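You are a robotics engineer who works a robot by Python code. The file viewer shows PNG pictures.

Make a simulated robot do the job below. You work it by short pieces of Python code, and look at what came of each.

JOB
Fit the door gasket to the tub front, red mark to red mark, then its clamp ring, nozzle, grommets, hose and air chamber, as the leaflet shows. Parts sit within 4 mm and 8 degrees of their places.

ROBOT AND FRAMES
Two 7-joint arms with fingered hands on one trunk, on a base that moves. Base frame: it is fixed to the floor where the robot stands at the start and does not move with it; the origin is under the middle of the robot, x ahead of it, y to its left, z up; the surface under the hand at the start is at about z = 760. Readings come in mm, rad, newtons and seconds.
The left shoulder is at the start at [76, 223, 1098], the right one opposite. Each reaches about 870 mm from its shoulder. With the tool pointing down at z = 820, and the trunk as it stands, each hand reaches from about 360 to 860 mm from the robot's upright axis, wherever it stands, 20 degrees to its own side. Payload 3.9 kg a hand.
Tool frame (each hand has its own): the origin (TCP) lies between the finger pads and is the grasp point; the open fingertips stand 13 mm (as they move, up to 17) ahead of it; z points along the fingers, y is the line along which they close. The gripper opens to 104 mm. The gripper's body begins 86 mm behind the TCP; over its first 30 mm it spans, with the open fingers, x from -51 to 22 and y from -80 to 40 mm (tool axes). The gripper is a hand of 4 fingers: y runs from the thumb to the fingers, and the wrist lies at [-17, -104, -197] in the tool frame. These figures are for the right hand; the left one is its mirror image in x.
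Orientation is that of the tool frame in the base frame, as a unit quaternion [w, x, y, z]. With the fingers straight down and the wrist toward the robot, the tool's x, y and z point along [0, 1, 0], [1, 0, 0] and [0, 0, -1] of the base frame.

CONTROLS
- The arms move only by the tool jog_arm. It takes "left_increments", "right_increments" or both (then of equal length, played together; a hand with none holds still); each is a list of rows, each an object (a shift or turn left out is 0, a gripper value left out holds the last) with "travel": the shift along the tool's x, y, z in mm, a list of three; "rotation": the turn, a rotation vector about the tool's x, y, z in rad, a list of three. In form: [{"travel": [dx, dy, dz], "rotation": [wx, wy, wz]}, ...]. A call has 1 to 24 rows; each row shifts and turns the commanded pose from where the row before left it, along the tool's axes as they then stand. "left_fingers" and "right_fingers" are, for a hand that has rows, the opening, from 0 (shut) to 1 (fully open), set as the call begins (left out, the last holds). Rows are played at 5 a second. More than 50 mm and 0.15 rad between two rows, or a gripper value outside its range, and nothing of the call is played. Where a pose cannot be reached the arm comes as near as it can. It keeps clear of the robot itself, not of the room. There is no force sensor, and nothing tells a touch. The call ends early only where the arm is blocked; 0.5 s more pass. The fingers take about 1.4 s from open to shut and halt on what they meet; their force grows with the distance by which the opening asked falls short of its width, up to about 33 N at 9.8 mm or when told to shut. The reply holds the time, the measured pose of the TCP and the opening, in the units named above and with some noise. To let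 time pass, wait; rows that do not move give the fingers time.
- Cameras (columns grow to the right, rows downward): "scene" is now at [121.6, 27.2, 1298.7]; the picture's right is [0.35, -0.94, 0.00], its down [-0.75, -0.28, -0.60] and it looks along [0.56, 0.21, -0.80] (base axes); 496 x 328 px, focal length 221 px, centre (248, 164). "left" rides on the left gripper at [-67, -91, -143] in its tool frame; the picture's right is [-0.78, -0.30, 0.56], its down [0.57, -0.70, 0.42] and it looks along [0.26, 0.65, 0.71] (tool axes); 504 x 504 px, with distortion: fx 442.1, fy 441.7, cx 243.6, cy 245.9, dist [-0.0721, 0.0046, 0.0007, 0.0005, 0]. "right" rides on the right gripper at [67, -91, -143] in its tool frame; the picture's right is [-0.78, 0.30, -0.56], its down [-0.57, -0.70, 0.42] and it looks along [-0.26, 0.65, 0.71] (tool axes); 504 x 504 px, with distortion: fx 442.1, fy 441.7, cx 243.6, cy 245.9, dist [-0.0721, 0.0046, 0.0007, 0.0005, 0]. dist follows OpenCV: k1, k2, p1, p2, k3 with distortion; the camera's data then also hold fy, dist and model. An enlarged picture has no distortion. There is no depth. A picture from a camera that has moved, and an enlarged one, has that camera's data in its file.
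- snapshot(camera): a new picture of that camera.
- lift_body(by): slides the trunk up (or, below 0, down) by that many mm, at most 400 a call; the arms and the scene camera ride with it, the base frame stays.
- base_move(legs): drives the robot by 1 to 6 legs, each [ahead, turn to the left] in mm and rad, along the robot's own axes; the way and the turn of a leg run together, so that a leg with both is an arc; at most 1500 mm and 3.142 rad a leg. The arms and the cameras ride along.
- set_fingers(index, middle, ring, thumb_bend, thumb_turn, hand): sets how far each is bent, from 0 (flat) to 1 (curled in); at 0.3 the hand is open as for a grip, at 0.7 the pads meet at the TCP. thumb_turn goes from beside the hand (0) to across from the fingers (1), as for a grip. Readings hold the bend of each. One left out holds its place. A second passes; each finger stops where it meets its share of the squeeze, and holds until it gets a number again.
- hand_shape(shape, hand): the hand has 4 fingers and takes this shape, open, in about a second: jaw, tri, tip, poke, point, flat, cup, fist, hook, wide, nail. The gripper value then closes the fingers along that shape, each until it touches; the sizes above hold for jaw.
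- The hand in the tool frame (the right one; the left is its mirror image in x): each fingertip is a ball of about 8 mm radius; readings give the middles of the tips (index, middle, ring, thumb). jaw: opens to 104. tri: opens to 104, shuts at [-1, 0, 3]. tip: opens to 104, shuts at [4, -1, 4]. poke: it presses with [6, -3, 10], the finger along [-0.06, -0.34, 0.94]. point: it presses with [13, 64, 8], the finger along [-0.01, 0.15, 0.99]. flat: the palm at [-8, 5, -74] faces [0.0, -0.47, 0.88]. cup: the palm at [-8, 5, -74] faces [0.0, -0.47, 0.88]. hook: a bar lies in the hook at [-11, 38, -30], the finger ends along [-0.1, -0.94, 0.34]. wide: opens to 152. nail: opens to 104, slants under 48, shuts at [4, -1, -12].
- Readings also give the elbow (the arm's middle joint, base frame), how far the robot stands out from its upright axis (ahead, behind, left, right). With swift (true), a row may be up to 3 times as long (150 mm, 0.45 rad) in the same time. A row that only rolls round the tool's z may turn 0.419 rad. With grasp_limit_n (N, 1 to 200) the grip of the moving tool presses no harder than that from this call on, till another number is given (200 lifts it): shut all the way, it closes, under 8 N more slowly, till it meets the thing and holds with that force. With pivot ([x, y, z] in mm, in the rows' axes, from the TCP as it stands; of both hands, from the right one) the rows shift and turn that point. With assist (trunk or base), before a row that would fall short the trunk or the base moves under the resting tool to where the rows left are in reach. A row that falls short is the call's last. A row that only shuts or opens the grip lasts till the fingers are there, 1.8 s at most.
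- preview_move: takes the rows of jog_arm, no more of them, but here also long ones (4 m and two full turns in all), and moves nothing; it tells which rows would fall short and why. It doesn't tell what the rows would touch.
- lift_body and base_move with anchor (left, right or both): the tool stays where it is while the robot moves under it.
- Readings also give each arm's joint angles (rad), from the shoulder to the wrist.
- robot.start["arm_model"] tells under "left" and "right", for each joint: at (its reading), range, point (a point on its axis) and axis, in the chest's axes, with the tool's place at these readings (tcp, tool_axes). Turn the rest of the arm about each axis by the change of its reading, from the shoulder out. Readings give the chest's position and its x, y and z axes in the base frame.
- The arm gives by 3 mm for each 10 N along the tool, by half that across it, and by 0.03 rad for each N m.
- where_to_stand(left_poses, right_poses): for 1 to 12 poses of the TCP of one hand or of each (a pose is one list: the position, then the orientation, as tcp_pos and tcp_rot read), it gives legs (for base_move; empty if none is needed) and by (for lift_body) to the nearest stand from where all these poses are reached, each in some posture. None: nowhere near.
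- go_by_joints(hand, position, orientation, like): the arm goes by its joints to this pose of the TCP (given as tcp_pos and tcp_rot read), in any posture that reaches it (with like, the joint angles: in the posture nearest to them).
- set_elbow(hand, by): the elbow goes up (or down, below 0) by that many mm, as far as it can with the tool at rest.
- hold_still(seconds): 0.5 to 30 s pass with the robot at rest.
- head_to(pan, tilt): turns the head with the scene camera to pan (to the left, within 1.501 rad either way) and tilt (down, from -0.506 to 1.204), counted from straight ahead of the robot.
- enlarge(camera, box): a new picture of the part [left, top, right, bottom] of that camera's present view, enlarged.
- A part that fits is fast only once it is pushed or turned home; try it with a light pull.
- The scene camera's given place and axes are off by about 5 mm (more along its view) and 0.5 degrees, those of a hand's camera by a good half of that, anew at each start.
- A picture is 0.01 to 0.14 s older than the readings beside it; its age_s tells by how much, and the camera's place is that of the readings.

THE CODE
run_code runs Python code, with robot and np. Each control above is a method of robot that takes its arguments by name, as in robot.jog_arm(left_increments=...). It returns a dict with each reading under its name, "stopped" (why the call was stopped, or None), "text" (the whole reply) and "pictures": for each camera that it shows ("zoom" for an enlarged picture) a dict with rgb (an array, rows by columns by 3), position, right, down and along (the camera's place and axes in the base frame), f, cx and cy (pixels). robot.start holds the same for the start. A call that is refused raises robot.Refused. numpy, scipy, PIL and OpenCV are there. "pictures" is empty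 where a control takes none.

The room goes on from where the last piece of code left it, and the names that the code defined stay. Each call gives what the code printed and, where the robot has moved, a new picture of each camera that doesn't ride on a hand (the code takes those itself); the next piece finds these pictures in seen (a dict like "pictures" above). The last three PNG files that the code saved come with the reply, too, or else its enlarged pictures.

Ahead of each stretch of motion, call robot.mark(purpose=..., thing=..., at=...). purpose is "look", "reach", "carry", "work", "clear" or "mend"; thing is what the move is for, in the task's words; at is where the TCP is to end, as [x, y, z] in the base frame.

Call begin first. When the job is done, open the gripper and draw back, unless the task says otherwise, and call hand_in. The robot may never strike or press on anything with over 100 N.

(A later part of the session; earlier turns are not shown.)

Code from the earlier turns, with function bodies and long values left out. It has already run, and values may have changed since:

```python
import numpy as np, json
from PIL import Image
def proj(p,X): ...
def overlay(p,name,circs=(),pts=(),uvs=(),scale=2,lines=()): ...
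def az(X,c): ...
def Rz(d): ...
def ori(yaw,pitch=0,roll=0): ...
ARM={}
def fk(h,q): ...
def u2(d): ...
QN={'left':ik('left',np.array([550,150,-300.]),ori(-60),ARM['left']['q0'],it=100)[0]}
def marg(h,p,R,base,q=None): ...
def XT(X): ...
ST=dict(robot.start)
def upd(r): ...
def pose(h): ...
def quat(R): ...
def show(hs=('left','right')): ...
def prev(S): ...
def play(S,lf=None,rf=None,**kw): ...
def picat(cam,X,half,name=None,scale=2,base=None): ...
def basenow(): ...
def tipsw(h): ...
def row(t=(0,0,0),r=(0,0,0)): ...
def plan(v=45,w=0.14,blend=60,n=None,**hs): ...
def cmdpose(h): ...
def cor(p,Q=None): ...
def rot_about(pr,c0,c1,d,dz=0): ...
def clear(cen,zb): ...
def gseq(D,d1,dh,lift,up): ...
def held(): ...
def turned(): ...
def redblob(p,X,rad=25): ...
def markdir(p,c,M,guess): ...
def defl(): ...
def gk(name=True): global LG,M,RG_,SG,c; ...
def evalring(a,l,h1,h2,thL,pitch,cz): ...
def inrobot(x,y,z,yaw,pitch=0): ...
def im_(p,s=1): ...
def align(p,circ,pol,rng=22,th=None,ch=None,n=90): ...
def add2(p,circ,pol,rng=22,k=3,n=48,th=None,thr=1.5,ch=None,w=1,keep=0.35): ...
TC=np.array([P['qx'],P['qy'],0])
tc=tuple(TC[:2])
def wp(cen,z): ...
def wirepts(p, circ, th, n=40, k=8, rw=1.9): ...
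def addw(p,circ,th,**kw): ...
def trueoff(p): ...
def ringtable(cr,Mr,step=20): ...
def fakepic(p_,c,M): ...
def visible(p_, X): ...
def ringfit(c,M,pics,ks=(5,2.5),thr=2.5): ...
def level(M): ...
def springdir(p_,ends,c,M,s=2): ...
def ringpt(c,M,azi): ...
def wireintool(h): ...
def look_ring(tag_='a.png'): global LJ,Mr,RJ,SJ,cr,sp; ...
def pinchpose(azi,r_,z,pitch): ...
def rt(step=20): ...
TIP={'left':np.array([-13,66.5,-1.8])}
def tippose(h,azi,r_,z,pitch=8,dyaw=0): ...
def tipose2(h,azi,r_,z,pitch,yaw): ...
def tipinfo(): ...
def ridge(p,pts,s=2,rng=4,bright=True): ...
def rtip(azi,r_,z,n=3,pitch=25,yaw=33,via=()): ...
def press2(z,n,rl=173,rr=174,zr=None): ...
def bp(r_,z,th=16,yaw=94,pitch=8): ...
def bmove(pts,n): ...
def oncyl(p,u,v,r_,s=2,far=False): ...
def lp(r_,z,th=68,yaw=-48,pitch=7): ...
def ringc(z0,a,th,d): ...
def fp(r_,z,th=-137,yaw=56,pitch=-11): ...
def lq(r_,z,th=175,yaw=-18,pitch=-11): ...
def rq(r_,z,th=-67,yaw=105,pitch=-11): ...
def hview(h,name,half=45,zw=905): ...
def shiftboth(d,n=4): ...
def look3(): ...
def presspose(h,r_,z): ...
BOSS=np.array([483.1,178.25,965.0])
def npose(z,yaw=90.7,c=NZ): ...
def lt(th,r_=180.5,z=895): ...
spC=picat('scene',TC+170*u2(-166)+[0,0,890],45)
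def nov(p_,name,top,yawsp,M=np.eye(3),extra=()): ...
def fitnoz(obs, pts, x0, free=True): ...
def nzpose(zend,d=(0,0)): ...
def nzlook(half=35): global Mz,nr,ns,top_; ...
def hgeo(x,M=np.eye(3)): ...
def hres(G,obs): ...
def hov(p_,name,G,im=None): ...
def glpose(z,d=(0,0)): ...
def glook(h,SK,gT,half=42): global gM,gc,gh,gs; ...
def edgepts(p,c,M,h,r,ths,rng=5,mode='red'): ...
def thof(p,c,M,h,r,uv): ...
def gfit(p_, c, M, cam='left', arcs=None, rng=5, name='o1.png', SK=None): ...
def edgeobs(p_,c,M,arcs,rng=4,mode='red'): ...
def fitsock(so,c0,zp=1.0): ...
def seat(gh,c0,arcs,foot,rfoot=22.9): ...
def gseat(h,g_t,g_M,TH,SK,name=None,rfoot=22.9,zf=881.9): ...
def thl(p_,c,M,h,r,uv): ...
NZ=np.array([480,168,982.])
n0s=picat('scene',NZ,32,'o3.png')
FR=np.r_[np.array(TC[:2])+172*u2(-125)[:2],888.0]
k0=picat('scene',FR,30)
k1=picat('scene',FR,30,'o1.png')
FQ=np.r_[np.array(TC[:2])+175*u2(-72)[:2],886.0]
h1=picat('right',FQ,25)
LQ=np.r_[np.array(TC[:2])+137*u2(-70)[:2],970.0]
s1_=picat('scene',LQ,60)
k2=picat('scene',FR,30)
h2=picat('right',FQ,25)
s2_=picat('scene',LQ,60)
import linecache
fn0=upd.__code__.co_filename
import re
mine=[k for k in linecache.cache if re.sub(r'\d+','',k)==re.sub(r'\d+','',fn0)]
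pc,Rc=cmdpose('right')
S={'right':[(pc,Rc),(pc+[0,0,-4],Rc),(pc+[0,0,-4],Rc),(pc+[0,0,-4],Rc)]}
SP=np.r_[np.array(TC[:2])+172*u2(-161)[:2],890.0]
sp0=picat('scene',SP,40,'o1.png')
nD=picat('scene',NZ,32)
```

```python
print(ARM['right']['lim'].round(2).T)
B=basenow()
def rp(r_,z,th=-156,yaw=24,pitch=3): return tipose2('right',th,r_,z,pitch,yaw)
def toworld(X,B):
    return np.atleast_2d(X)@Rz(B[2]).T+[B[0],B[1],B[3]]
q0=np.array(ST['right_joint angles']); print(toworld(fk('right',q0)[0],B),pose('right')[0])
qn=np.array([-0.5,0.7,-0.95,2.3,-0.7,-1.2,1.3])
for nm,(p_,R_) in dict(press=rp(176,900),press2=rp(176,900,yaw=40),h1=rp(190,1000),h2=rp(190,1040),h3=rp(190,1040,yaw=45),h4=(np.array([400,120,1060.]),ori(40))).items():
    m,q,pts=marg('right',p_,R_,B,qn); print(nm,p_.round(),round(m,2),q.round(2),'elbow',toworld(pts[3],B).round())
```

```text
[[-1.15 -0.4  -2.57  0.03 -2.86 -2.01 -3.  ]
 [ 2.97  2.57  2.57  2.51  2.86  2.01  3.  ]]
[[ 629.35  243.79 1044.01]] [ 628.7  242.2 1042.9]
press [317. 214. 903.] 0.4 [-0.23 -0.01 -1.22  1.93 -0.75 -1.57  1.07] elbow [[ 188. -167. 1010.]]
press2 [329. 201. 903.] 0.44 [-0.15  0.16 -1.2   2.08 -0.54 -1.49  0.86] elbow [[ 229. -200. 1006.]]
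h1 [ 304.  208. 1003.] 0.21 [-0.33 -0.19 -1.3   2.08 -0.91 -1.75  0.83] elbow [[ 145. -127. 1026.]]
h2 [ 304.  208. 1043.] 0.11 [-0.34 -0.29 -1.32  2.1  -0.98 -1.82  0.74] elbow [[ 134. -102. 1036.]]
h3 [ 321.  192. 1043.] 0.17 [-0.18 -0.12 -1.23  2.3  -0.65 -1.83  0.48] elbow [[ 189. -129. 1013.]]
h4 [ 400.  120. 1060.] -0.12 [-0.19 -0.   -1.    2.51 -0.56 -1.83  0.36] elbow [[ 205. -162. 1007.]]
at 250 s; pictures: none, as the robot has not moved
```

```python
def jpath(h,qa,qb,n=14):
    out=[]
    for f in np.linspace(0,1,n):
        p_,R_,pts,_=fk(h,qa+(qb-qa)*f); Rw=Rz(B[2])@R_; pw=toworld(p_,B)[0]
        tip=pw+Rw@TIP[h]; cam=pw+Rw@[67,-91,-143]
        print('%.2f'%f,'tcp',pw.round(),'tip',tip.round(),'r%.0f'%np.hypot(*(tip[:2]-TC[:2])),'a',XT(tip)[0].round(),'z-axis',Rw[:,2].round(1),'wrist',toworld(pts[5],B)[0].round(),'elbow',toworld(pts[3],B)[0].round())
ph,Rh=rp(195,1000,yaw=30)
m,qh,pts=marg('right',ph,Rh,B,np.array([-0.2,0.3,-1.1,2.2,-0.6,-1.5,0.9])); print(ph,m,qh)
jpath('right',q0,qh)
```

```text
[ 303.94  200.91 1002.8 ] 0.2638768534939402 [-0.32 -0.14 -1.29  2.14 -0.86 -1.73  0.75]
0.00 tcp [ 629.  244. 1044.] tip [ 572.  273. 1044.] r65 a 626.0 z-axis [ 0.  0. -1.] wrist [ 721.  191. 1241.] elbow [ 554. -106. 1285.]
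0.08 tcp [578. 284. 978.] tip [521. 313. 983.] r14 a 589.0 z-axis [-0.   0.1 -1. ] wrist [ 672.  207. 1166.] elbow [ 547. -104. 1242.]
0.15 tcp [519. 320. 930.] tip [462. 349. 940.] r72 a 543.0 z-axis [-0.   0.3 -1. ] wrist [ 613.  216. 1104.] elbow [ 534. -104. 1201.]
0.23 tcp [457. 350. 901.] tip [402. 381. 916.] r140 a 495.0 z-axis [-0.   0.4 -0.9] wrist [ 549.  219. 1057.] elbow [ 515. -106. 1161.]
0.31 tcp [398. 376. 891.] tip [348. 410. 912.] r202 a 451.0 z-axis [-0.   0.5 -0.9] wrist [ 482.  219. 1026.] elbow [ 491. -111. 1124.]
0.38 tcp [349. 395. 897.] tip [304. 433. 924.] r251 a 416.0 z-axis [ 0.   0.6 -0.8] wrist [ 416.  215. 1011.] elbow [ 462. -116. 1091.]
0.46 tcp [314. 407. 915.] tip [276. 449. 947.] r283 a 394.0 z-axis [ 0.1  0.6 -0.8] wrist [ 356.  210. 1011.] elbow [ 429. -122. 1063.]
0.54 tcp [294. 410. 939.] tip [266. 456. 975.] r296 a 386.0 z-axis [ 0.2  0.7 -0.7] wrist [ 304.  204. 1024.] elbow [ 392. -128. 1039.]
0.62 tcp [287. 403. 964.] tip [ 272.  453. 1002.] r289 a 391.0 z-axis [ 0.2  0.6 -0.7] wrist [ 263.  197. 1047.] elbow [ 353. -133. 1022.]
0.69 tcp [292. 384. 984.] tip [ 291.  436. 1021.] r265 a 404.0 z-axis [ 0.3  0.5 -0.8] wrist [ 233.  190. 1077.] elbow [ 312. -138. 1010.]
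0.77 tcp [302. 353. 997.] tip [ 315.  406. 1030.] r231 a 419.0 z-axis [ 0.3  0.4 -0.9] wrist [ 216.  181. 1111.] elbow [ 270. -142. 1005.]
0.85 tcp [ 310.  310. 1003.] tip [ 338.  363. 1027.] r196 a 428.0 z-axis [ 0.2  0.3 -0.9] wrist [ 211.  170. 1145.] elbow [ 229. -143. 1005.]
0.92 tcp [ 312.  259. 1003.] tip [ 352.  308. 1016.] r178 a 426.0 z-axis [ 0.1  0.1 -1. ] wrist [ 217.  156. 1177.] elbow [ 189. -143. 1011.]
1.00 tcp [ 304.  201. 1003.] tip [ 352.  244. 1000.] r195 a 407.0 z-axis [-0. -0. -1.] wrist [ 231.  139. 1205.] elbow [ 151. -140. 1022.]
at 250 s; pictures: none, as the robot has not moved
```

```python
ql=np.array(ST['left_joint angles'])
for cz in (1293,1340,1380):
    Bz=(B[0],B[1],B[2],cz)
    for th in (190,196):
        print(cz,th,[ (yaw,round(marg('left',*tipose2('left',th,176,900,3,yaw),Bz,ql)[0],2),round(marg('left',*tipose2('left',th,180,935,3,yaw),Bz,ql)[0],2)) for yaw in(-40,-25,-10,5,20,40,60)])
for yaw in (-25,-10,5,20):
    p_,R_=tipose2('left',190,176,900,3,yaw); print(yaw,robot.where_to_stand(left_poses=[list(map(float,p_))+list(map(float,quat(R_)))]))
```

```text
1293 190 [(-40, 0.11, 0.04), (-25, 0.04, -0.39), (-10, 0.0, -0.88), (5, -0.16, -1.1), (20, 0.0, -0.86), (40, 0.08, -0.08), (60, 0.23, 0.15)]
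1293 196 [(-40, 0.09, 0.01), (-25, 0.03, -0.55), (-10, -0.09, -0.99), (5, -0.16, -1.09), (20, 0.01, -0.73), (40, 0.1, 0.01), (60, 0.26, 0.18)]
1340 190 [(-40, 0.22, 0.13), (-25, 0.17, 0.06), (-10, 0.14, 0.03), (5, 0.13, 0.01), (20, 0.14, 0.03), (40, 0.21, 0.11), (60, 0.34, 0.24)]
1340 196 [(-40, 0.2, 0.11), (-25, 0.15, 0.05), (-10, 0.13, 0.02), (5, 0.13, 0.01), (20, 0.15, 0.04), (40, 0.23, 0.13), (60, 0.37, 0.28)]
1380 190 [(-40, 0.33, 0.23), (-25, 0.29, 0.17), (-10, 0.26, 0.15), (5, 0.26, 0.14), (20, 0.28, 0.15), (40, 0.34, 0.22), (60, 0.45, 0.35)]
1380 196 [(-40, 0.31, 0.21), (-25, 0.28, 0.16), (-10, 0.26, 0.14), (5, 0.26, 0.14), (20, 0.28, 0.16), (40, 0.36, 0.24), (60, 0.48, 0.37)]
-25 {'stopped': None, 'text': 'legs: []\nby: 0.0', 'legs': [], 'by': 0.0, 'pictures': {}}
-10 {'stopped': None, 'text': 'legs: []\nby: 0.0', 'legs': [], 'by': 0.0, 'pictures': {}}
5 {'stopped': None, 'text': 'legs: []\nby: 0.0', 'legs': [], 'by': 0.0, 'pictures': {}}
20 {'stopped': None, 'text': 'legs: []\nby: 0.0', 'legs': [], 'by': 0.0, 'pictures': {}}
at 250 s; pictures: scene
```

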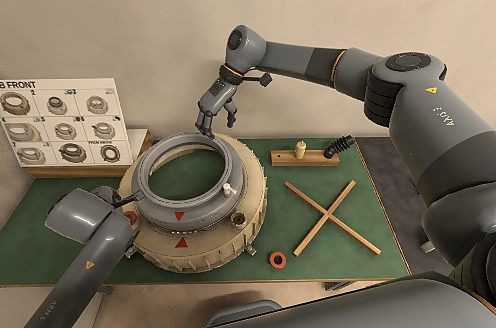

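```python
def lq(th,r_,z,yaw=58,pitch=0,roll=-5):
    R_=ori(yaw,pitch,roll); return TC+r_*u2(th)+[0,0,z]-R_@TIP['left'],R_
robot.mark(purpose='reach',thing='clamp ring',at=[float(x) for x in lq(195,175.5,910)[0]])
upd(robot.hand_shape(shape='point',hand='left')); print(ST['left_fingertips'])
W=[lq(150,197,940,58,0,-1),lq(172,192,934,60,0,-3),lq(190,184,926,60),lq(195,177,918,60),lq(195,176,910,60)]
S=plan(left=W,v=34,blend=14); r=prev(S)
for s in S['left']: X=s[0]+s[1]@TIP['left']; print(np.round(az(X,tc),0),round(X[2]),end=' | ')
if 'fall short' not in r['text']:
    play(S); tipinfo()
    zl=hview('left','o2.png',half=45,zw=888.6)
    sp1=picat('scene',SP,40); overlay(sp1,'o1.png',pts=[tipsw('left')[0]])
```

```text
[[-13.5, 67.9, -2.0], [10.7, -8.1, -49.7], [29.6, -9.9, -57.4], [-20.6, 31.2, -27.1]]
10 rows: every row is in reach
left fingertips at the last pose, as now bent (base frame): [[362.0, 281.0, 911.0], [300.0, 230.0, 957.0], [282.0, 238.0, 963.0], [349.0, 246.0, 937.0]]
[130. 204.] 946 | [132. 202.] 945 | [137. 199.] 944 | [146. 196.] 941 | [154. 194.] 939 | [163. 191.] 936 | [172. 191.] 934 | [-179.  186.] 930 | [-170.  182.] 925 | [-165.  177.] 916 | [-165.  176.] 910 | left at [317.1 228.3 909.9] miss [-0.06 -0.56  1.53] rot miss deg [ 0.07  0.12 -0.05] w 0.0 q [-0.342, 0.456, -1.035, 2.32, -0.7, -1.639, 1.499]
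left index [-12.5  63.8   0. ] az,r [-165.   176.3] z 911.0 meas-cmd [-0.23 -0.15  1.86]
right index [10.2 32.3  4.6] az,r [-44.7  95.1] z 1039.5 meas-cmd [ 1.45  0.44 -0.34]
at 254 s; pictures: scene, o2.png, o1.png
```

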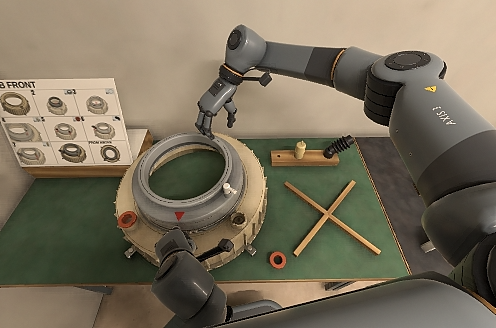

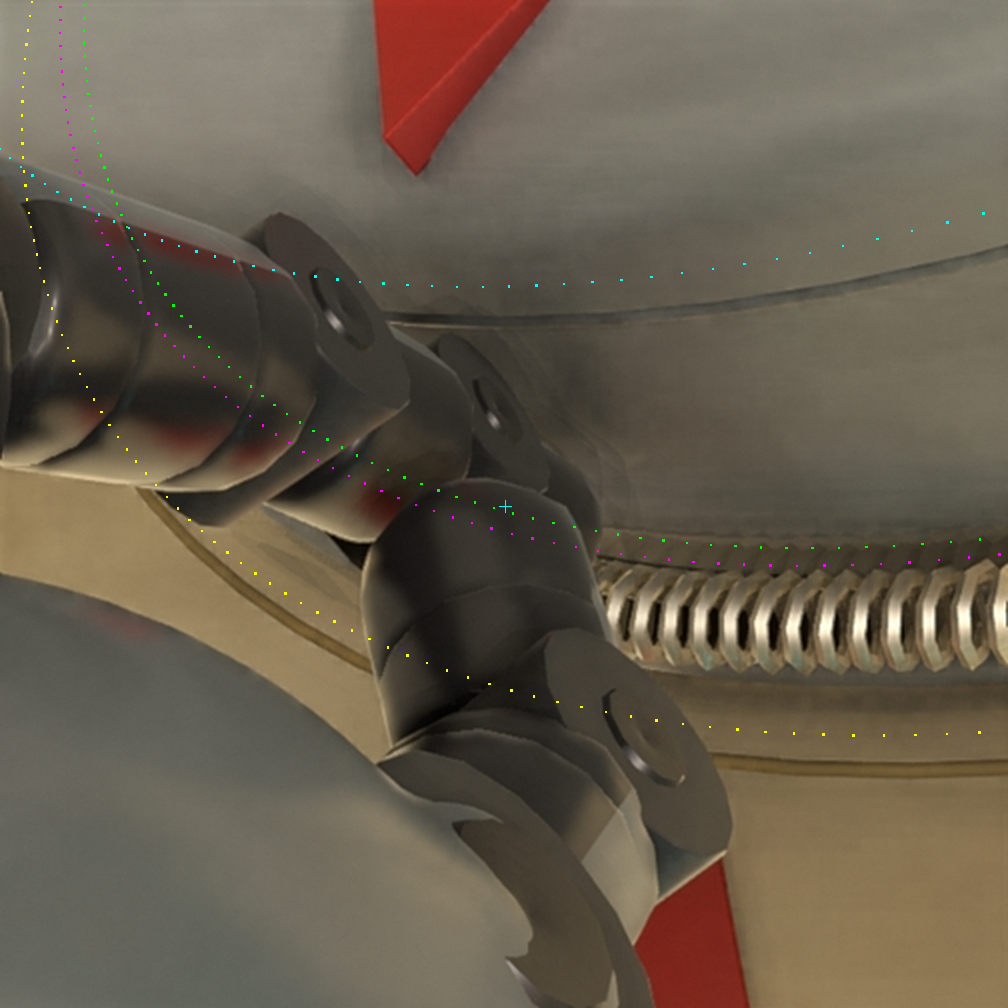

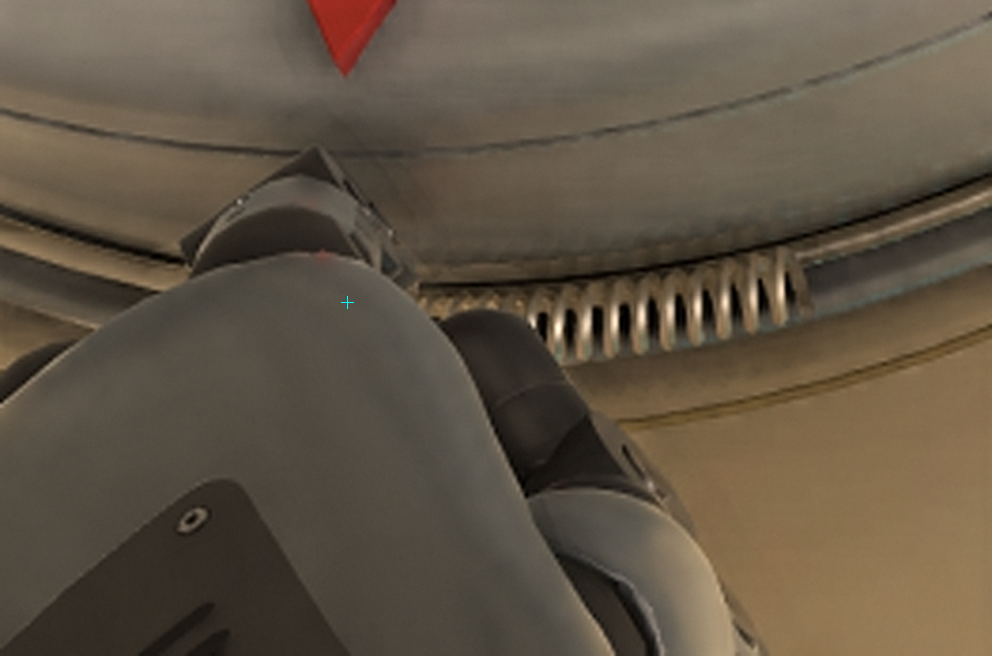

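```python
robot.mark(purpose='work',thing='clamp ring',at=[float(x) for x in lq(195,175,901,60)[0]])
play(plan(left=[lq(195,175.3,897,60)],n=4)); tipinfo(); defl()
zl=hview('left','o2.png',half=45,zw=888.6)
play(plan(left=[lq(195,175.3,884,60)],n=4)); tipinfo(); defl()
zl=hview('left','o3.png',half=45,zw=888.6)
sp2=picat('scene',SP,40); overlay(sp2,'o1.png',pts=[tipsw('left')[0]])
```

```text
left at [316.5 228.  900.1] miss [-1.34 -1.04  4.73] rot miss deg [ 0.47 -0.58 -0.02] w 0.0 q [-0.353, 0.466, -1.038, 2.29, -0.717, -1.6, 1.529]
left index [-12.9  63.4  -1.4] az,r [-164.8  177.1] z 903.5 meas-cmd [-1.24 -1.39  4.74]
right index [10.2 32.3  4.6] az,r [-45.   95.2] z 1039.5 meas-cmd [ 1.05 -0.06 -0.34]
left meas-cmd [-1.24 -1.39  4.74] rot [ 0.46 -0.6  -0.02] z 900.1 tips [ 63.4  -1.4  -7.2 -56.1  -9.9 -61.3  30.9 -27.2]
right meas-cmd [ 1.05 -0.06 -0.34] rot [-0.18 -0.06  0.19] z 1044.2 tips [ 32.3   4.6  33.1   4.7  -7.4 -53.8 -34.2   2.7]
left at [317.7 227.3 896.5] miss [-0.14 -1.74 14.13] rot miss deg [ 2.35 -2.39  0.31] w 0.0 q [-0.358, 0.476, -1.051, 2.26, -0.768, -1.567, 1.573]
left index [-12.6  65.5  -1.4] az,r [-165.1  175.2] z 902.9 meas-cmd [-0.52 -1.34 14.13]
right index [10.2 32.3  4.6] az,r [-46.8  94.8] z 1040.8 meas-cmd [-1.25 -1.76  0.96]
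left meas-cmd [-0.52 -1.34 14.13] rot [ 2.35 -2.38  0.31] z 896.5 tips [ 65.5  -1.4  -7.2 -56.1  -9.9 -61.3  30.9 -27.2]
right meas-cmd [-1.25 -1.76  0.96] rot [-0.03 -0.12  0.29] z 1045.5 tips [ 32.3   4.6  33.1   4.7  -7.4 -53.8 -34.2   2.7]
at 257 s; pictures: scene, o2.png, o3.png, o1.png
```

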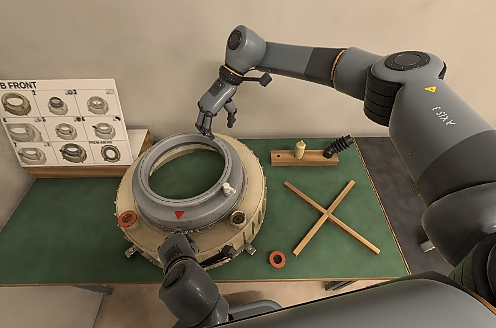

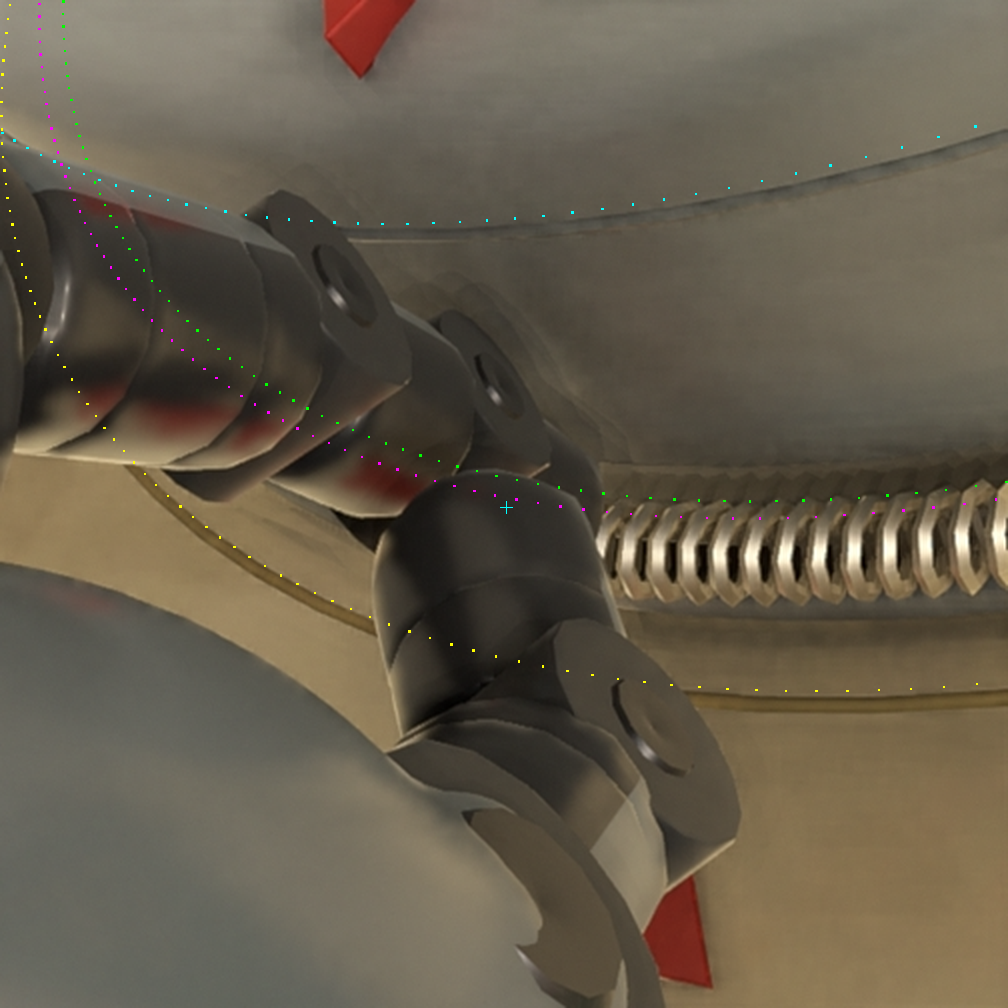

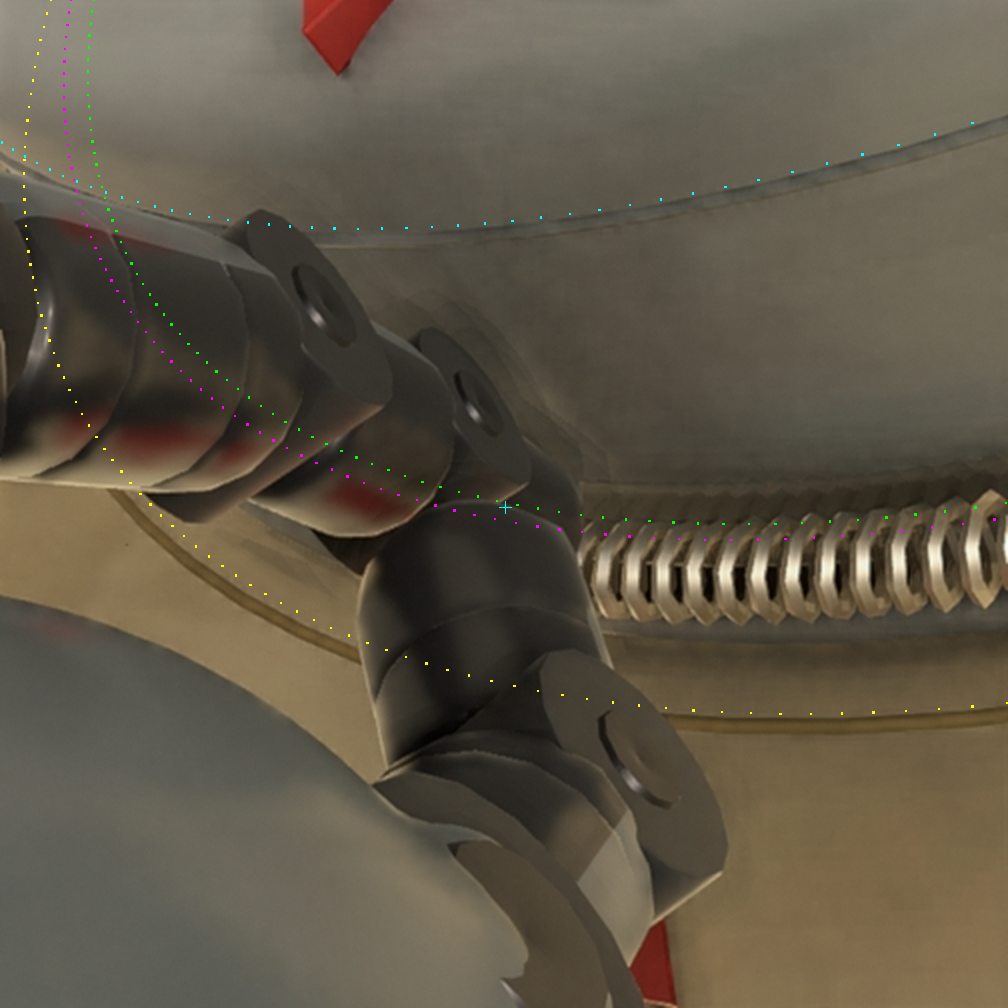

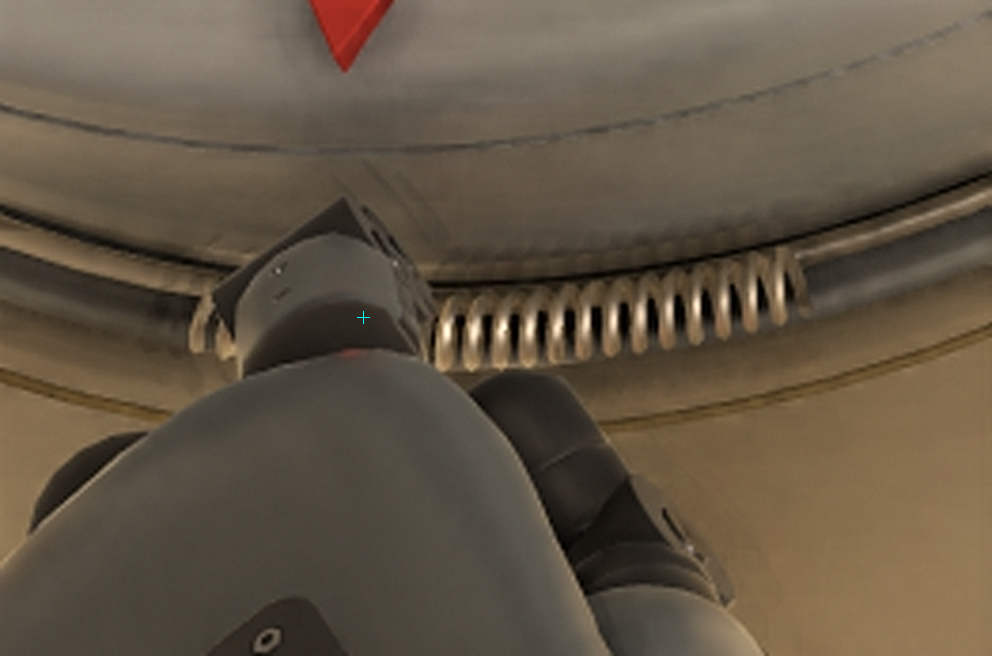

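```python
WL=[lq(195,176,908,60),lq(192,184,930,60),lq(172,194,940,60,0,-3),(np.array([343.,420.,950.]),ori(56))]
pn_=np.array([481.6,177.9,994.0]); Rn_=ori(141)
WR=[(pn_+[10,-4,40],Rn_),(pn_+[0,0,20],Rn_),(pn_,Rn_)]
S=plan(left=WL,right=WR,v=30,blend=12); r=prev(S)
for s in S['left']: X=s[0]+s[1]@TIP['left']; print(np.round(az(X,tc),0),round(X[2]),end=' | ')
print([s[0].round() for s in S['right']])
robot.mark(purpose='reach',thing='nozzle',at=[float(x) for x in pn_])
if 'fall short' not in r['text']:
    play(S,rf=0.3)
    sp3=picat('scene',SP,40); Image.fromarray(np.vstack([sp0['rgb'],sp3['rgb']])).resize((744,984),Image.LANCZOS).save('o1.png')
    nE=picat('right',BOSS+[0,0,12],30,'o2.png')
```

```text
11 rows: every row is in reach
left fingertips at the last pose, as now bent (base frame): [[390.0, 467.0, 951.0], [330.0, 421.0, 1006.0], [313.0, 429.0, 1011.0], [375.0, 435.0, 977.0]]
right fingertips at the last pose, as now bent (base frame): [[450.0, 191.0, 990.0], [463.0, 207.0, 990.0], [506.0, 197.0, 1048.0], [508.0, 156.0, 991.0]]
[-165.  175.] 884 | [-165.  175.] 890 | [-165.  177.] 906 | [-169.  183.] 929 | [-178.  186.] 935 | [174. 192.] 939 | [166. 189.] 942 | [157. 187.] 944 | [149. 188.] 946 | [141. 193.] 949 | [136. 198.] 950 | [135. 200.] 950 | [array([ 628.,  243., 1045.]), array([ 624.,  241., 1044.]), array([ 612.,  235., 1043.]), array([ 592.,  225., 1042.]), array([ 572.,  215., 1040.]), array([ 552.,  205., 1039.]), array([ 532.,  195., 1037.]), array([ 512.,  184., 1036.]), array([ 492.,  176., 1031.]), array([ 482.,  178., 1012.]), array([482., 178., 998.]), array([482., 178., 994.])]
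left at [345.1 419.8 949.5] miss [ 2.1 -0.2 -0.5] rot miss deg [-0.08  0.14 -0.19] w 0.0 q [-0.22, 0.656, -0.456, 2.37, -0.117, -1.555, 1.14]
right at [482.9 176.4 994. ] miss [ 1.3 -1.5  0. ] rot miss deg [-0.15  0.05  0.29] w 31.3 q [1.278, 0.99, -1.56, 1.693, -0.956, 0.925, 1.77]
at 260 s; pictures: scene, o1.png, o2.png
```

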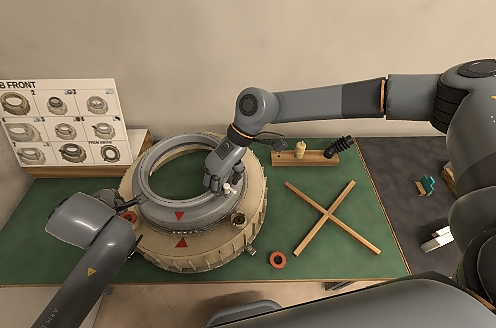

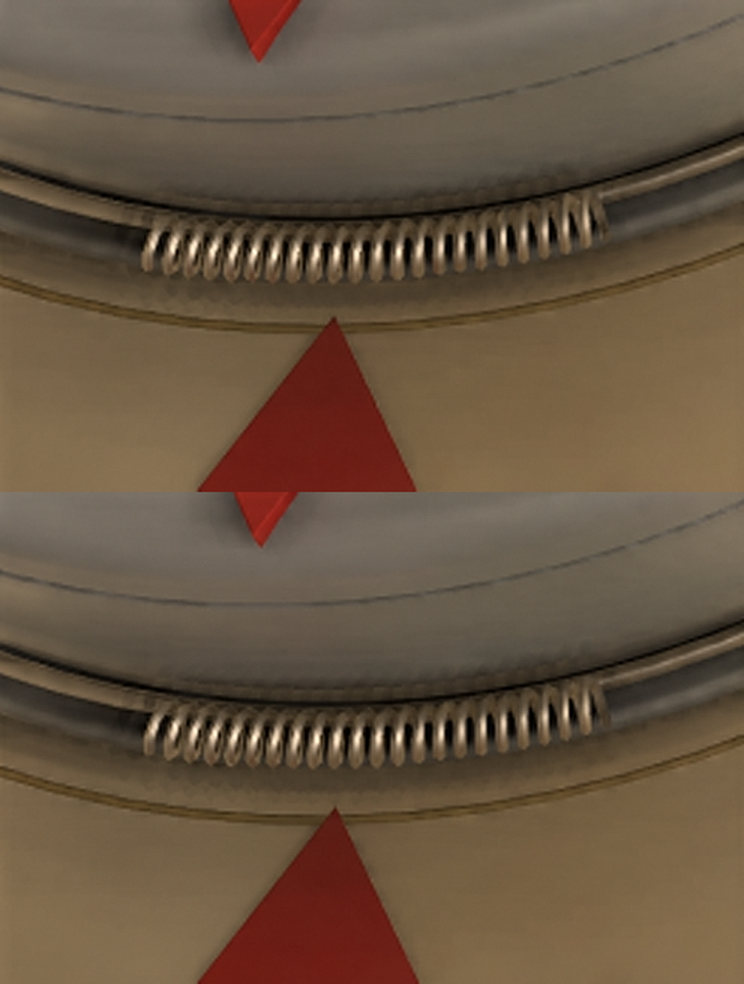

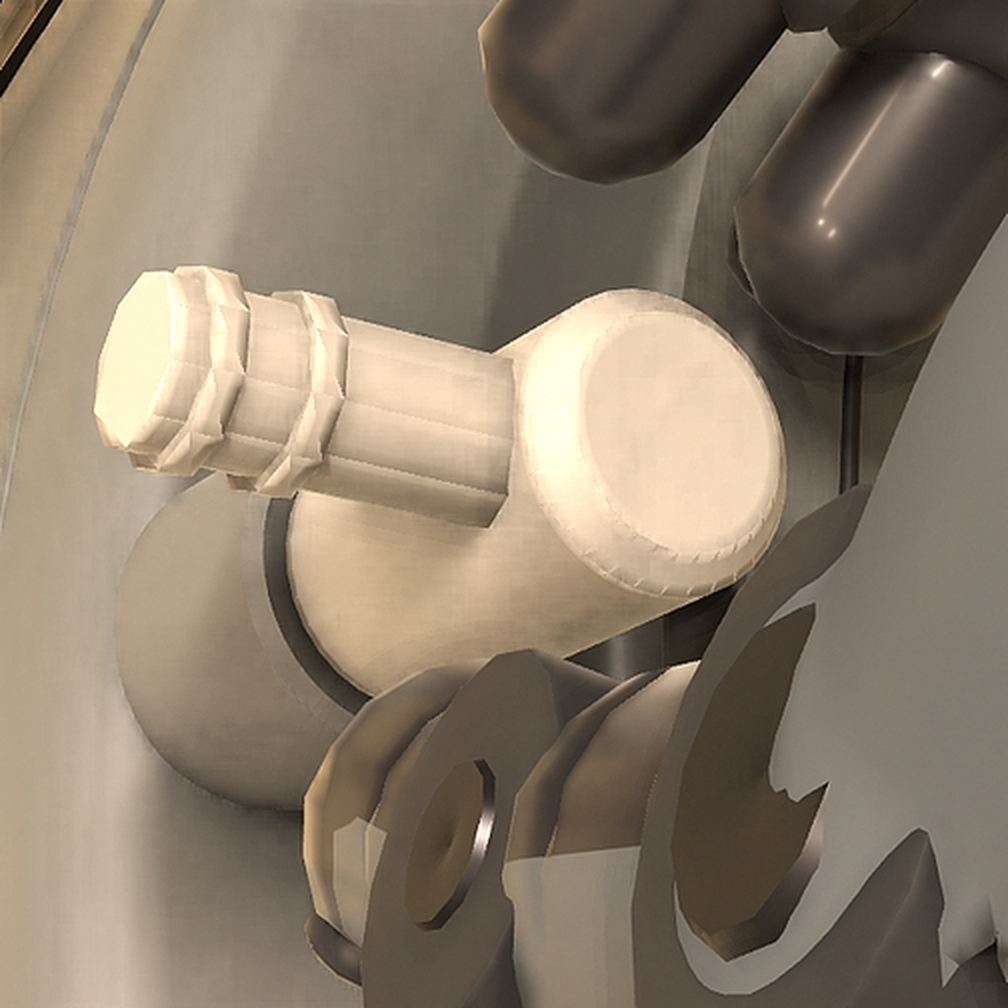

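```python
import cv2
def warpto(a,b,z):
    # picture a as seen by b's camera, for points on the plane z
    qa,qb=cor(a),cor(b); H,Wd=b['rgb'].shape[:2]; u,v=np.meshgrid(np.arange(Wd)+.5,np.arange(H)+.5)
    d=qb['along']+((u-qb['cx'])/qb['f'])[...,None]*qb['right']+((v-qb['cy'])/qb['f'])[...,None]*qb['down']
    X=qb['position']+d*((z-qb['position'][2])/d[...,2])[...,None]; w=proj(qa,X.reshape(-1,3)).reshape(H,Wd,2)-.5
    return cv2.remap(a['rgb'],w[...,0].astype('f4'),w[...,1].astype('f4'),cv2.INTER_CUBIC)
k3=picat('scene',FR,30); s3_=picat('scene',LQ,60)
def pair(a,b,name,sc=1.5):
    im=np.vstack([a,b]); Image.fromarray(im).resize((int(im.shape[1]*sc),int(im.shape[0]*sc)),Image.LANCZOS).save(name)
def mix(a,b):
    ga,gb=a.mean(2),b.mean(2); return np.dstack([ga,gb,gb]).clip(0,255).astype('u1')
for p_ in(k0,k2,sp0,sp1,sp2,sp3,k3): print(np.array(p_['position']).round(1))
pair(mix(warpto(k0,k3,881),k3['rgb']),mix(warpto(sp0,sp3,881),sp3['rgb']),'o1.png',2)
pair(mix(warpto(s2_,s3_,881),s3_['rgb']),mix(warpto(spC,sp0,881),sp0['rgb']),'o2.png',2)
```

```text
[ 205.6   41.4 1495.6]
[ 206.4   43.2 1495.2]
[ 205.6   41.5 1495.5]
[ 205.4   41.6 1495.4]
[ 201.8   38.  1495.9]
[ 205.7   41.4 1495.7]
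[ 205.7   41.4 1495.7]
at 260 s; pictures: o1.png, o2.png
```

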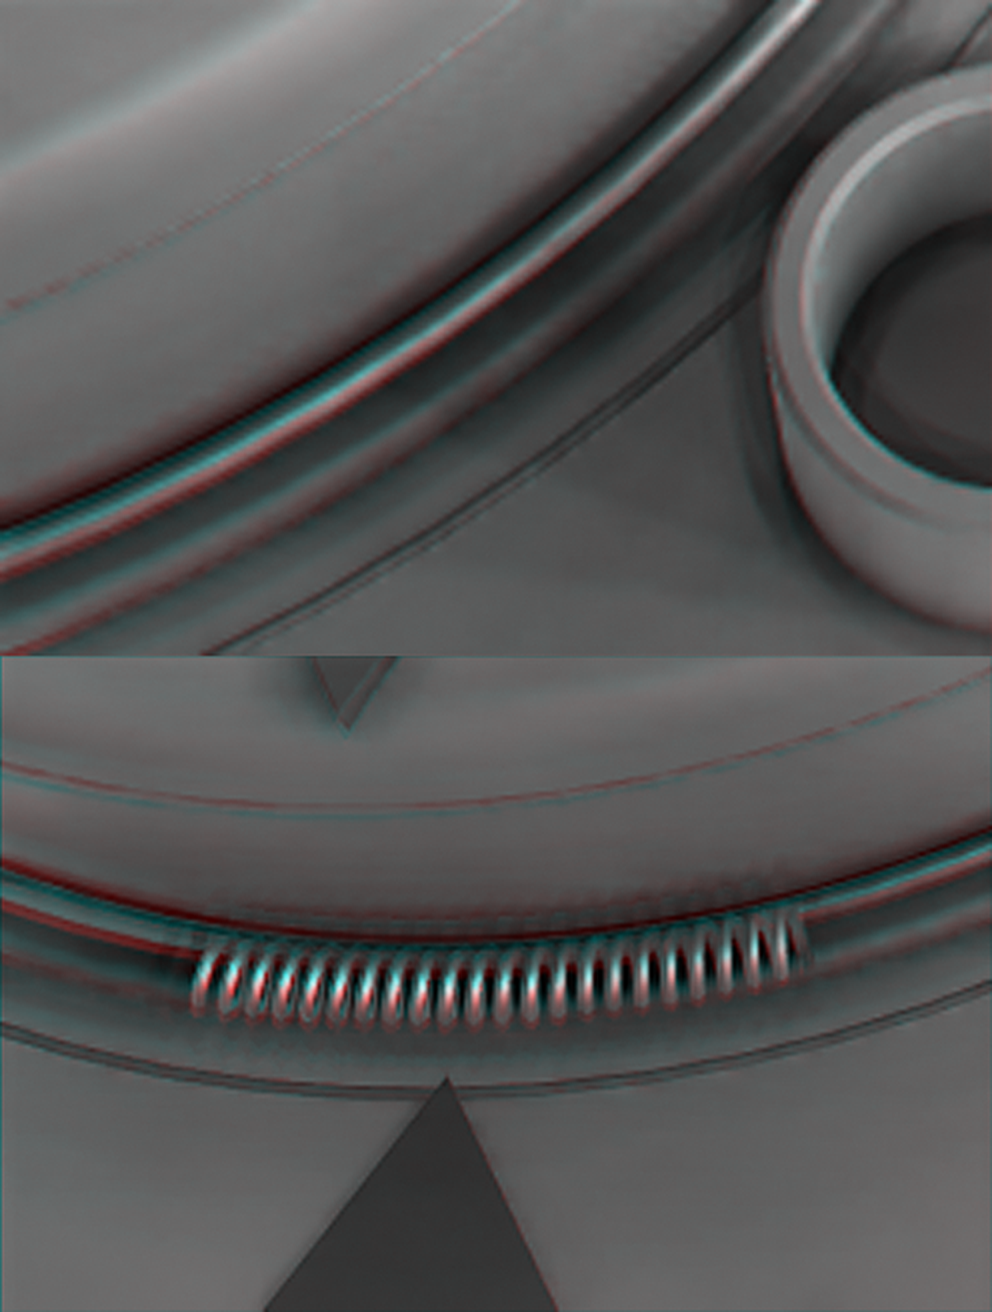

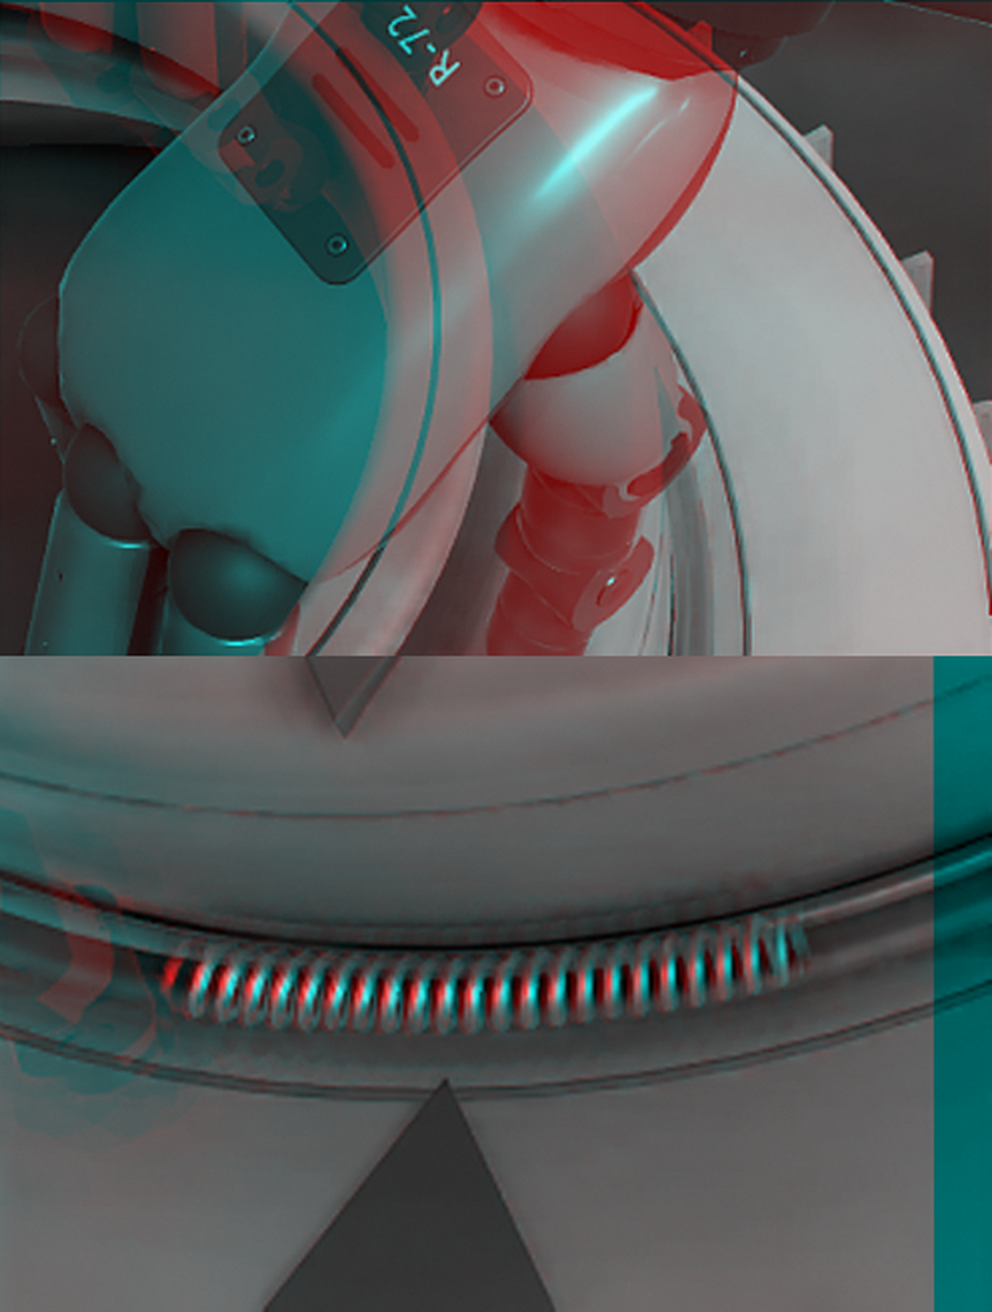

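```python
pc,Rc=cmdpose('right')
robot.mark(purpose='work',thing='nozzle',at=[float(pc[0]),float(pc[1]),993.0])
p1=pc+[0.8,0.3,1.0]
play(plan(right=[(p1,Rc)],n=1),rf=0.0,grasp_limit_n=30)
r=upd(robot.jog_arm(right_increments=[row()],right_fingers=0.0)); print(ST['right_fingertips'])
nF=picat('right',BOSS+[0,0,12],30)
play(plan(right=[(np.r_[p1[:2],979.0],Rc)],n=6)); defl()
nG=picat('right',BOSS+[0,0,12],30); nGs=picat('scene',NZ,32,'o2.png')
Image.fromarray(np.hstack([nF['rgb'],nG['rgb']])).save('o1.png')
```

```text
right at [483.5 177.2 995.1] miss [ 1.12 -1.1   0.12] rot miss deg [-0.03 -0.02  0.28] w 19.5 q [1.281, 0.986, -1.56, 1.691, -0.956, 0.927, 1.773]
[[7.5, 12.6, 4.3], [-11.1, 10.7, 2.2], [-29.9, -6.2, -61.7], [-0.2, -12.9, 2.4]]
right at [481.8 178.1 992.7] miss [-0.58 -0.2  13.7 ] rot miss deg [ 0.49 -0.03  0.08] w 8.5 q [1.272, 0.976, -1.557, 1.679, -0.955, 0.92, 1.763]
left meas-cmd [ 0.59 -1.98  1.48] rot [-0.07 -0.09 -0.27] z 951.4 tips [ 62.1   0.5  -7.2 -56.1  -9.9 -61.3  30.9 -27.2]
right meas-cmd [-0.69 -0.06 13.92] rot [ 0.51 -0.02  0.08] z 992.7 tips [ 11.2   3.7  10.2   2.6  -4.9 -64.2 -12.9   2.4]
at 263 s; pictures: scene, o2.png, o1.png
```

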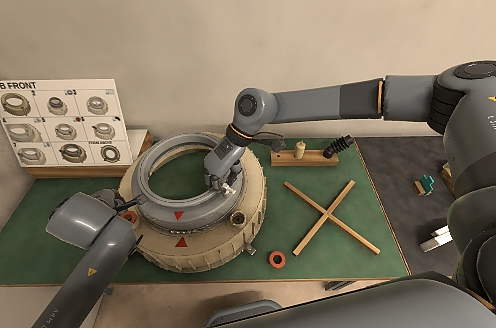

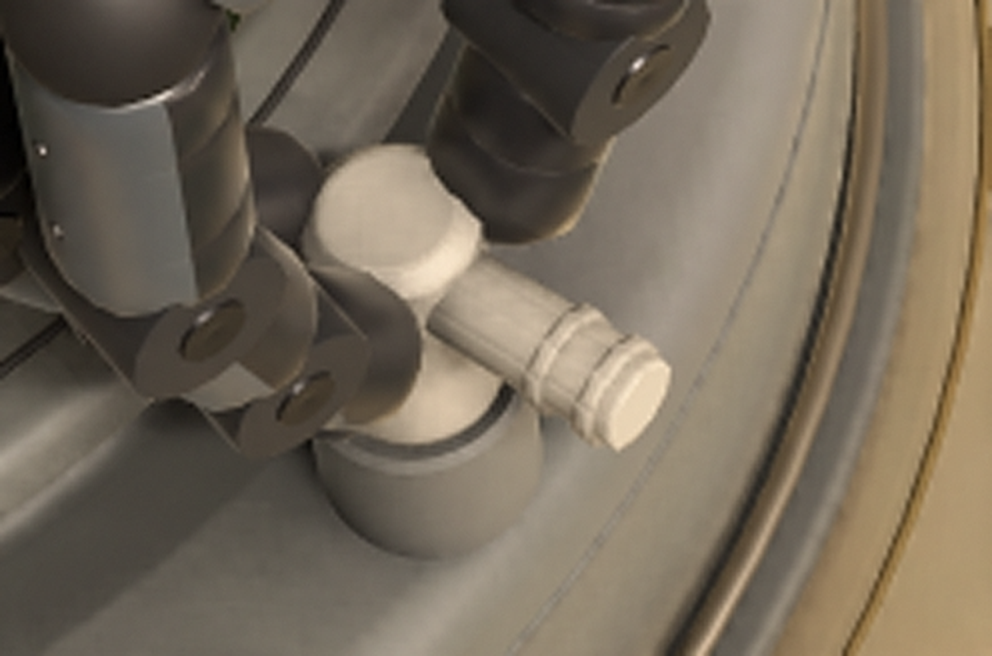

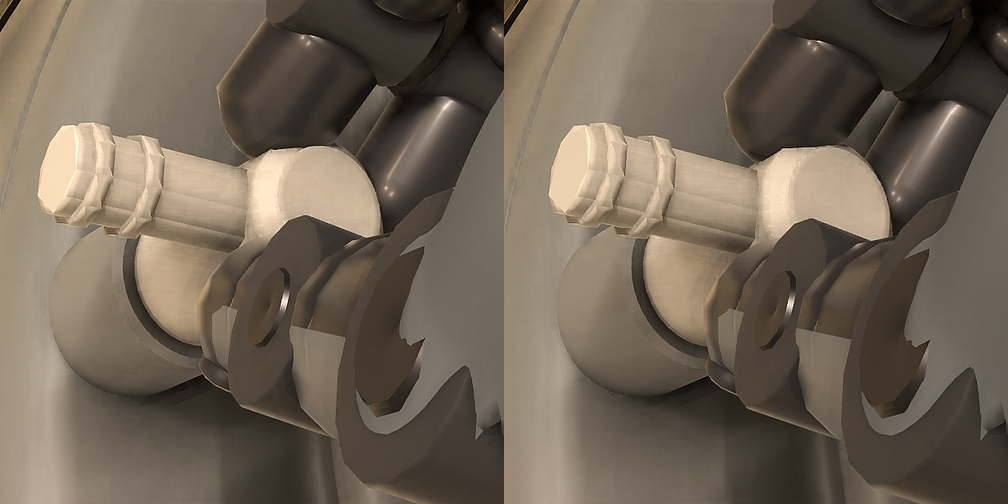

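```python
pc,Rc=cmdpose('right')
ctr=np.r_[BOSS[:2],pc[2]]; p2=ctr+Rz(2)@(pc-ctr); p2[2]=996.5
play(plan(right=[(np.r_[pc[:2],993.0],Rc),(p2,ori(143))],n=6,blend=1)); defl()
nH=picat('right',BOSS+[0,0,12],30); nHs=picat('scene',NZ,32)
Image.fromarray(np.hstack([nG['rgb'],nH['rgb']])).save('o1.png'); pair(nGs['rgb'],nHs['rgb'],'o2.png')
```

```text
right at [481.2 180.6 995.2] miss [-1.3   2.46 -1.3 ] rot miss deg [-0.1   0.21 -0.18] w 7.9 q [1.278, 0.976, -1.553, 1.679, -0.951, 0.944, 1.749]
left meas-cmd [1.79 0.22 2.08] rot [-0.14  0.05 -0.16] z 952.0 tips [ 62.1   0.5  -7.2 -56.1  -9.9 -61.3  30.9 -27.2]
right meas-cmd [-0.91  2.26 -1.57] rot [-0.13  0.2  -0.18] z 995.2 tips [ 12.1   4.5   9.8   3.6  -4.9 -64.2 -12.9   2.4]
at 264 s; pictures: scene, o1.png, o2.png
```

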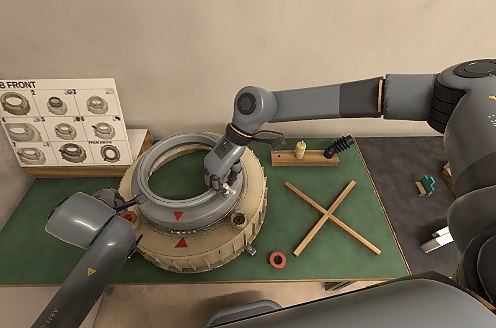

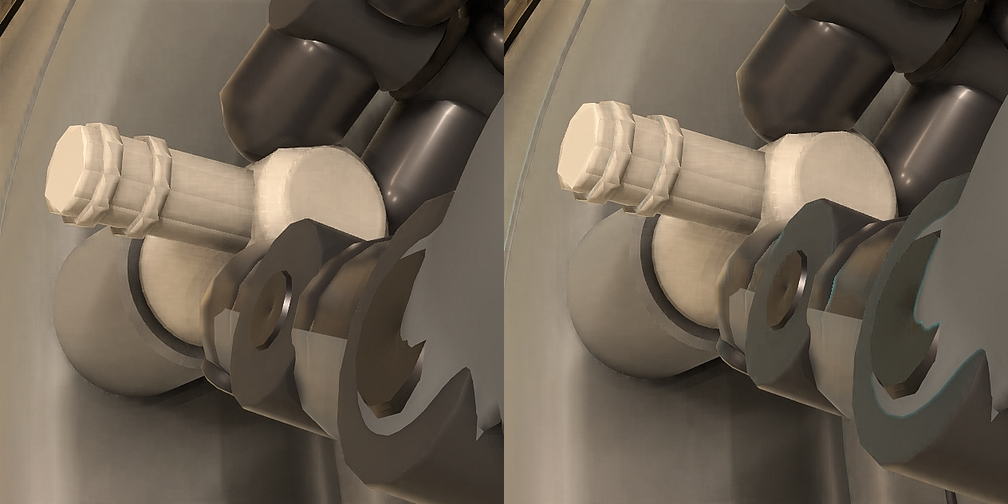

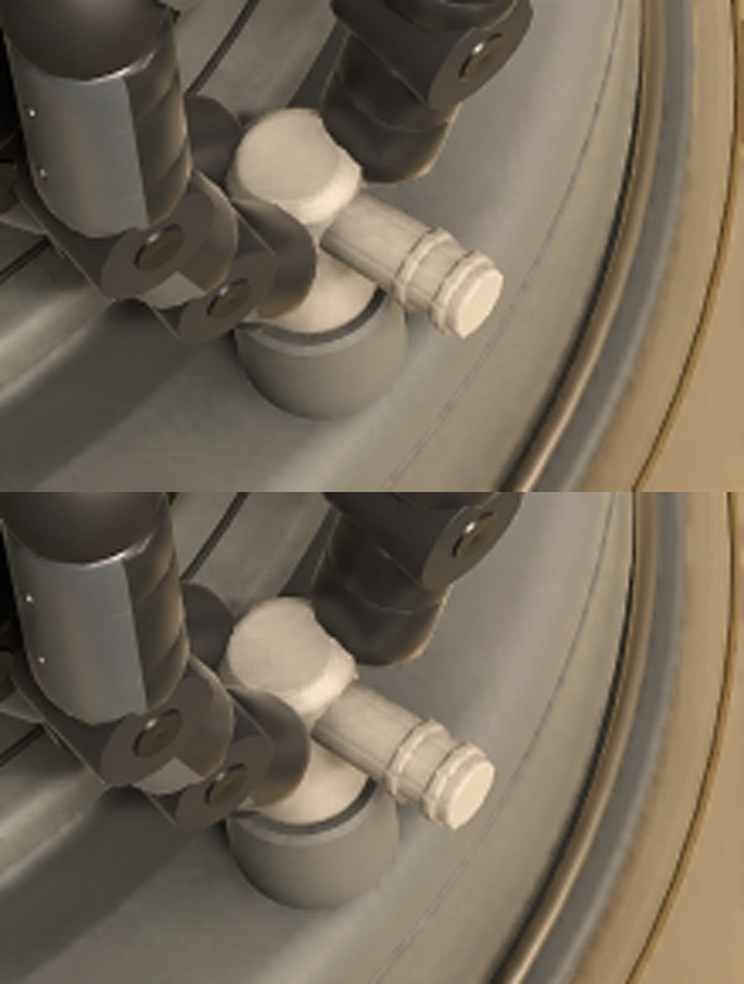

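```python
pc,Rc=cmdpose('right')
play(plan(right=[(np.r_[pc[:2],998.3],Rc)],n=2,blend=1)); defl()
nI=picat('right',BOSS+[0,0,12],30); nIs=picat('scene',NZ,32)
Image.fromarray(np.hstack([nH['rgb'],nI['rgb']])).save('o1.png'); pair(nHs['rgb'],nIs['rgb'],'o2.png')
```

```text
right at [480.8 178.4 998.9] miss [-1.31  0.06  0.6 ] rot miss deg [ 0.18  0.1  -0.29] w 7.9 q [1.283, 0.979, -1.552, 1.686, -0.949, 0.946, 1.752]
left meas-cmd [1.79 0.42 1.68] rot [-0.14  0.05 -0.16] z 951.6 tips [ 62.1   0.5  -7.2 -56.1  -9.9 -61.3  30.9 -27.2]
right meas-cmd [-1.63 -0.04  0.72] rot [ 0.18  0.08 -0.29] z 998.9 tips [ 12.1   4.5  11.    3.   -4.9 -64.2 -12.9   2.4]
at 265 s; pictures: scene, o1.png, o2.png
```

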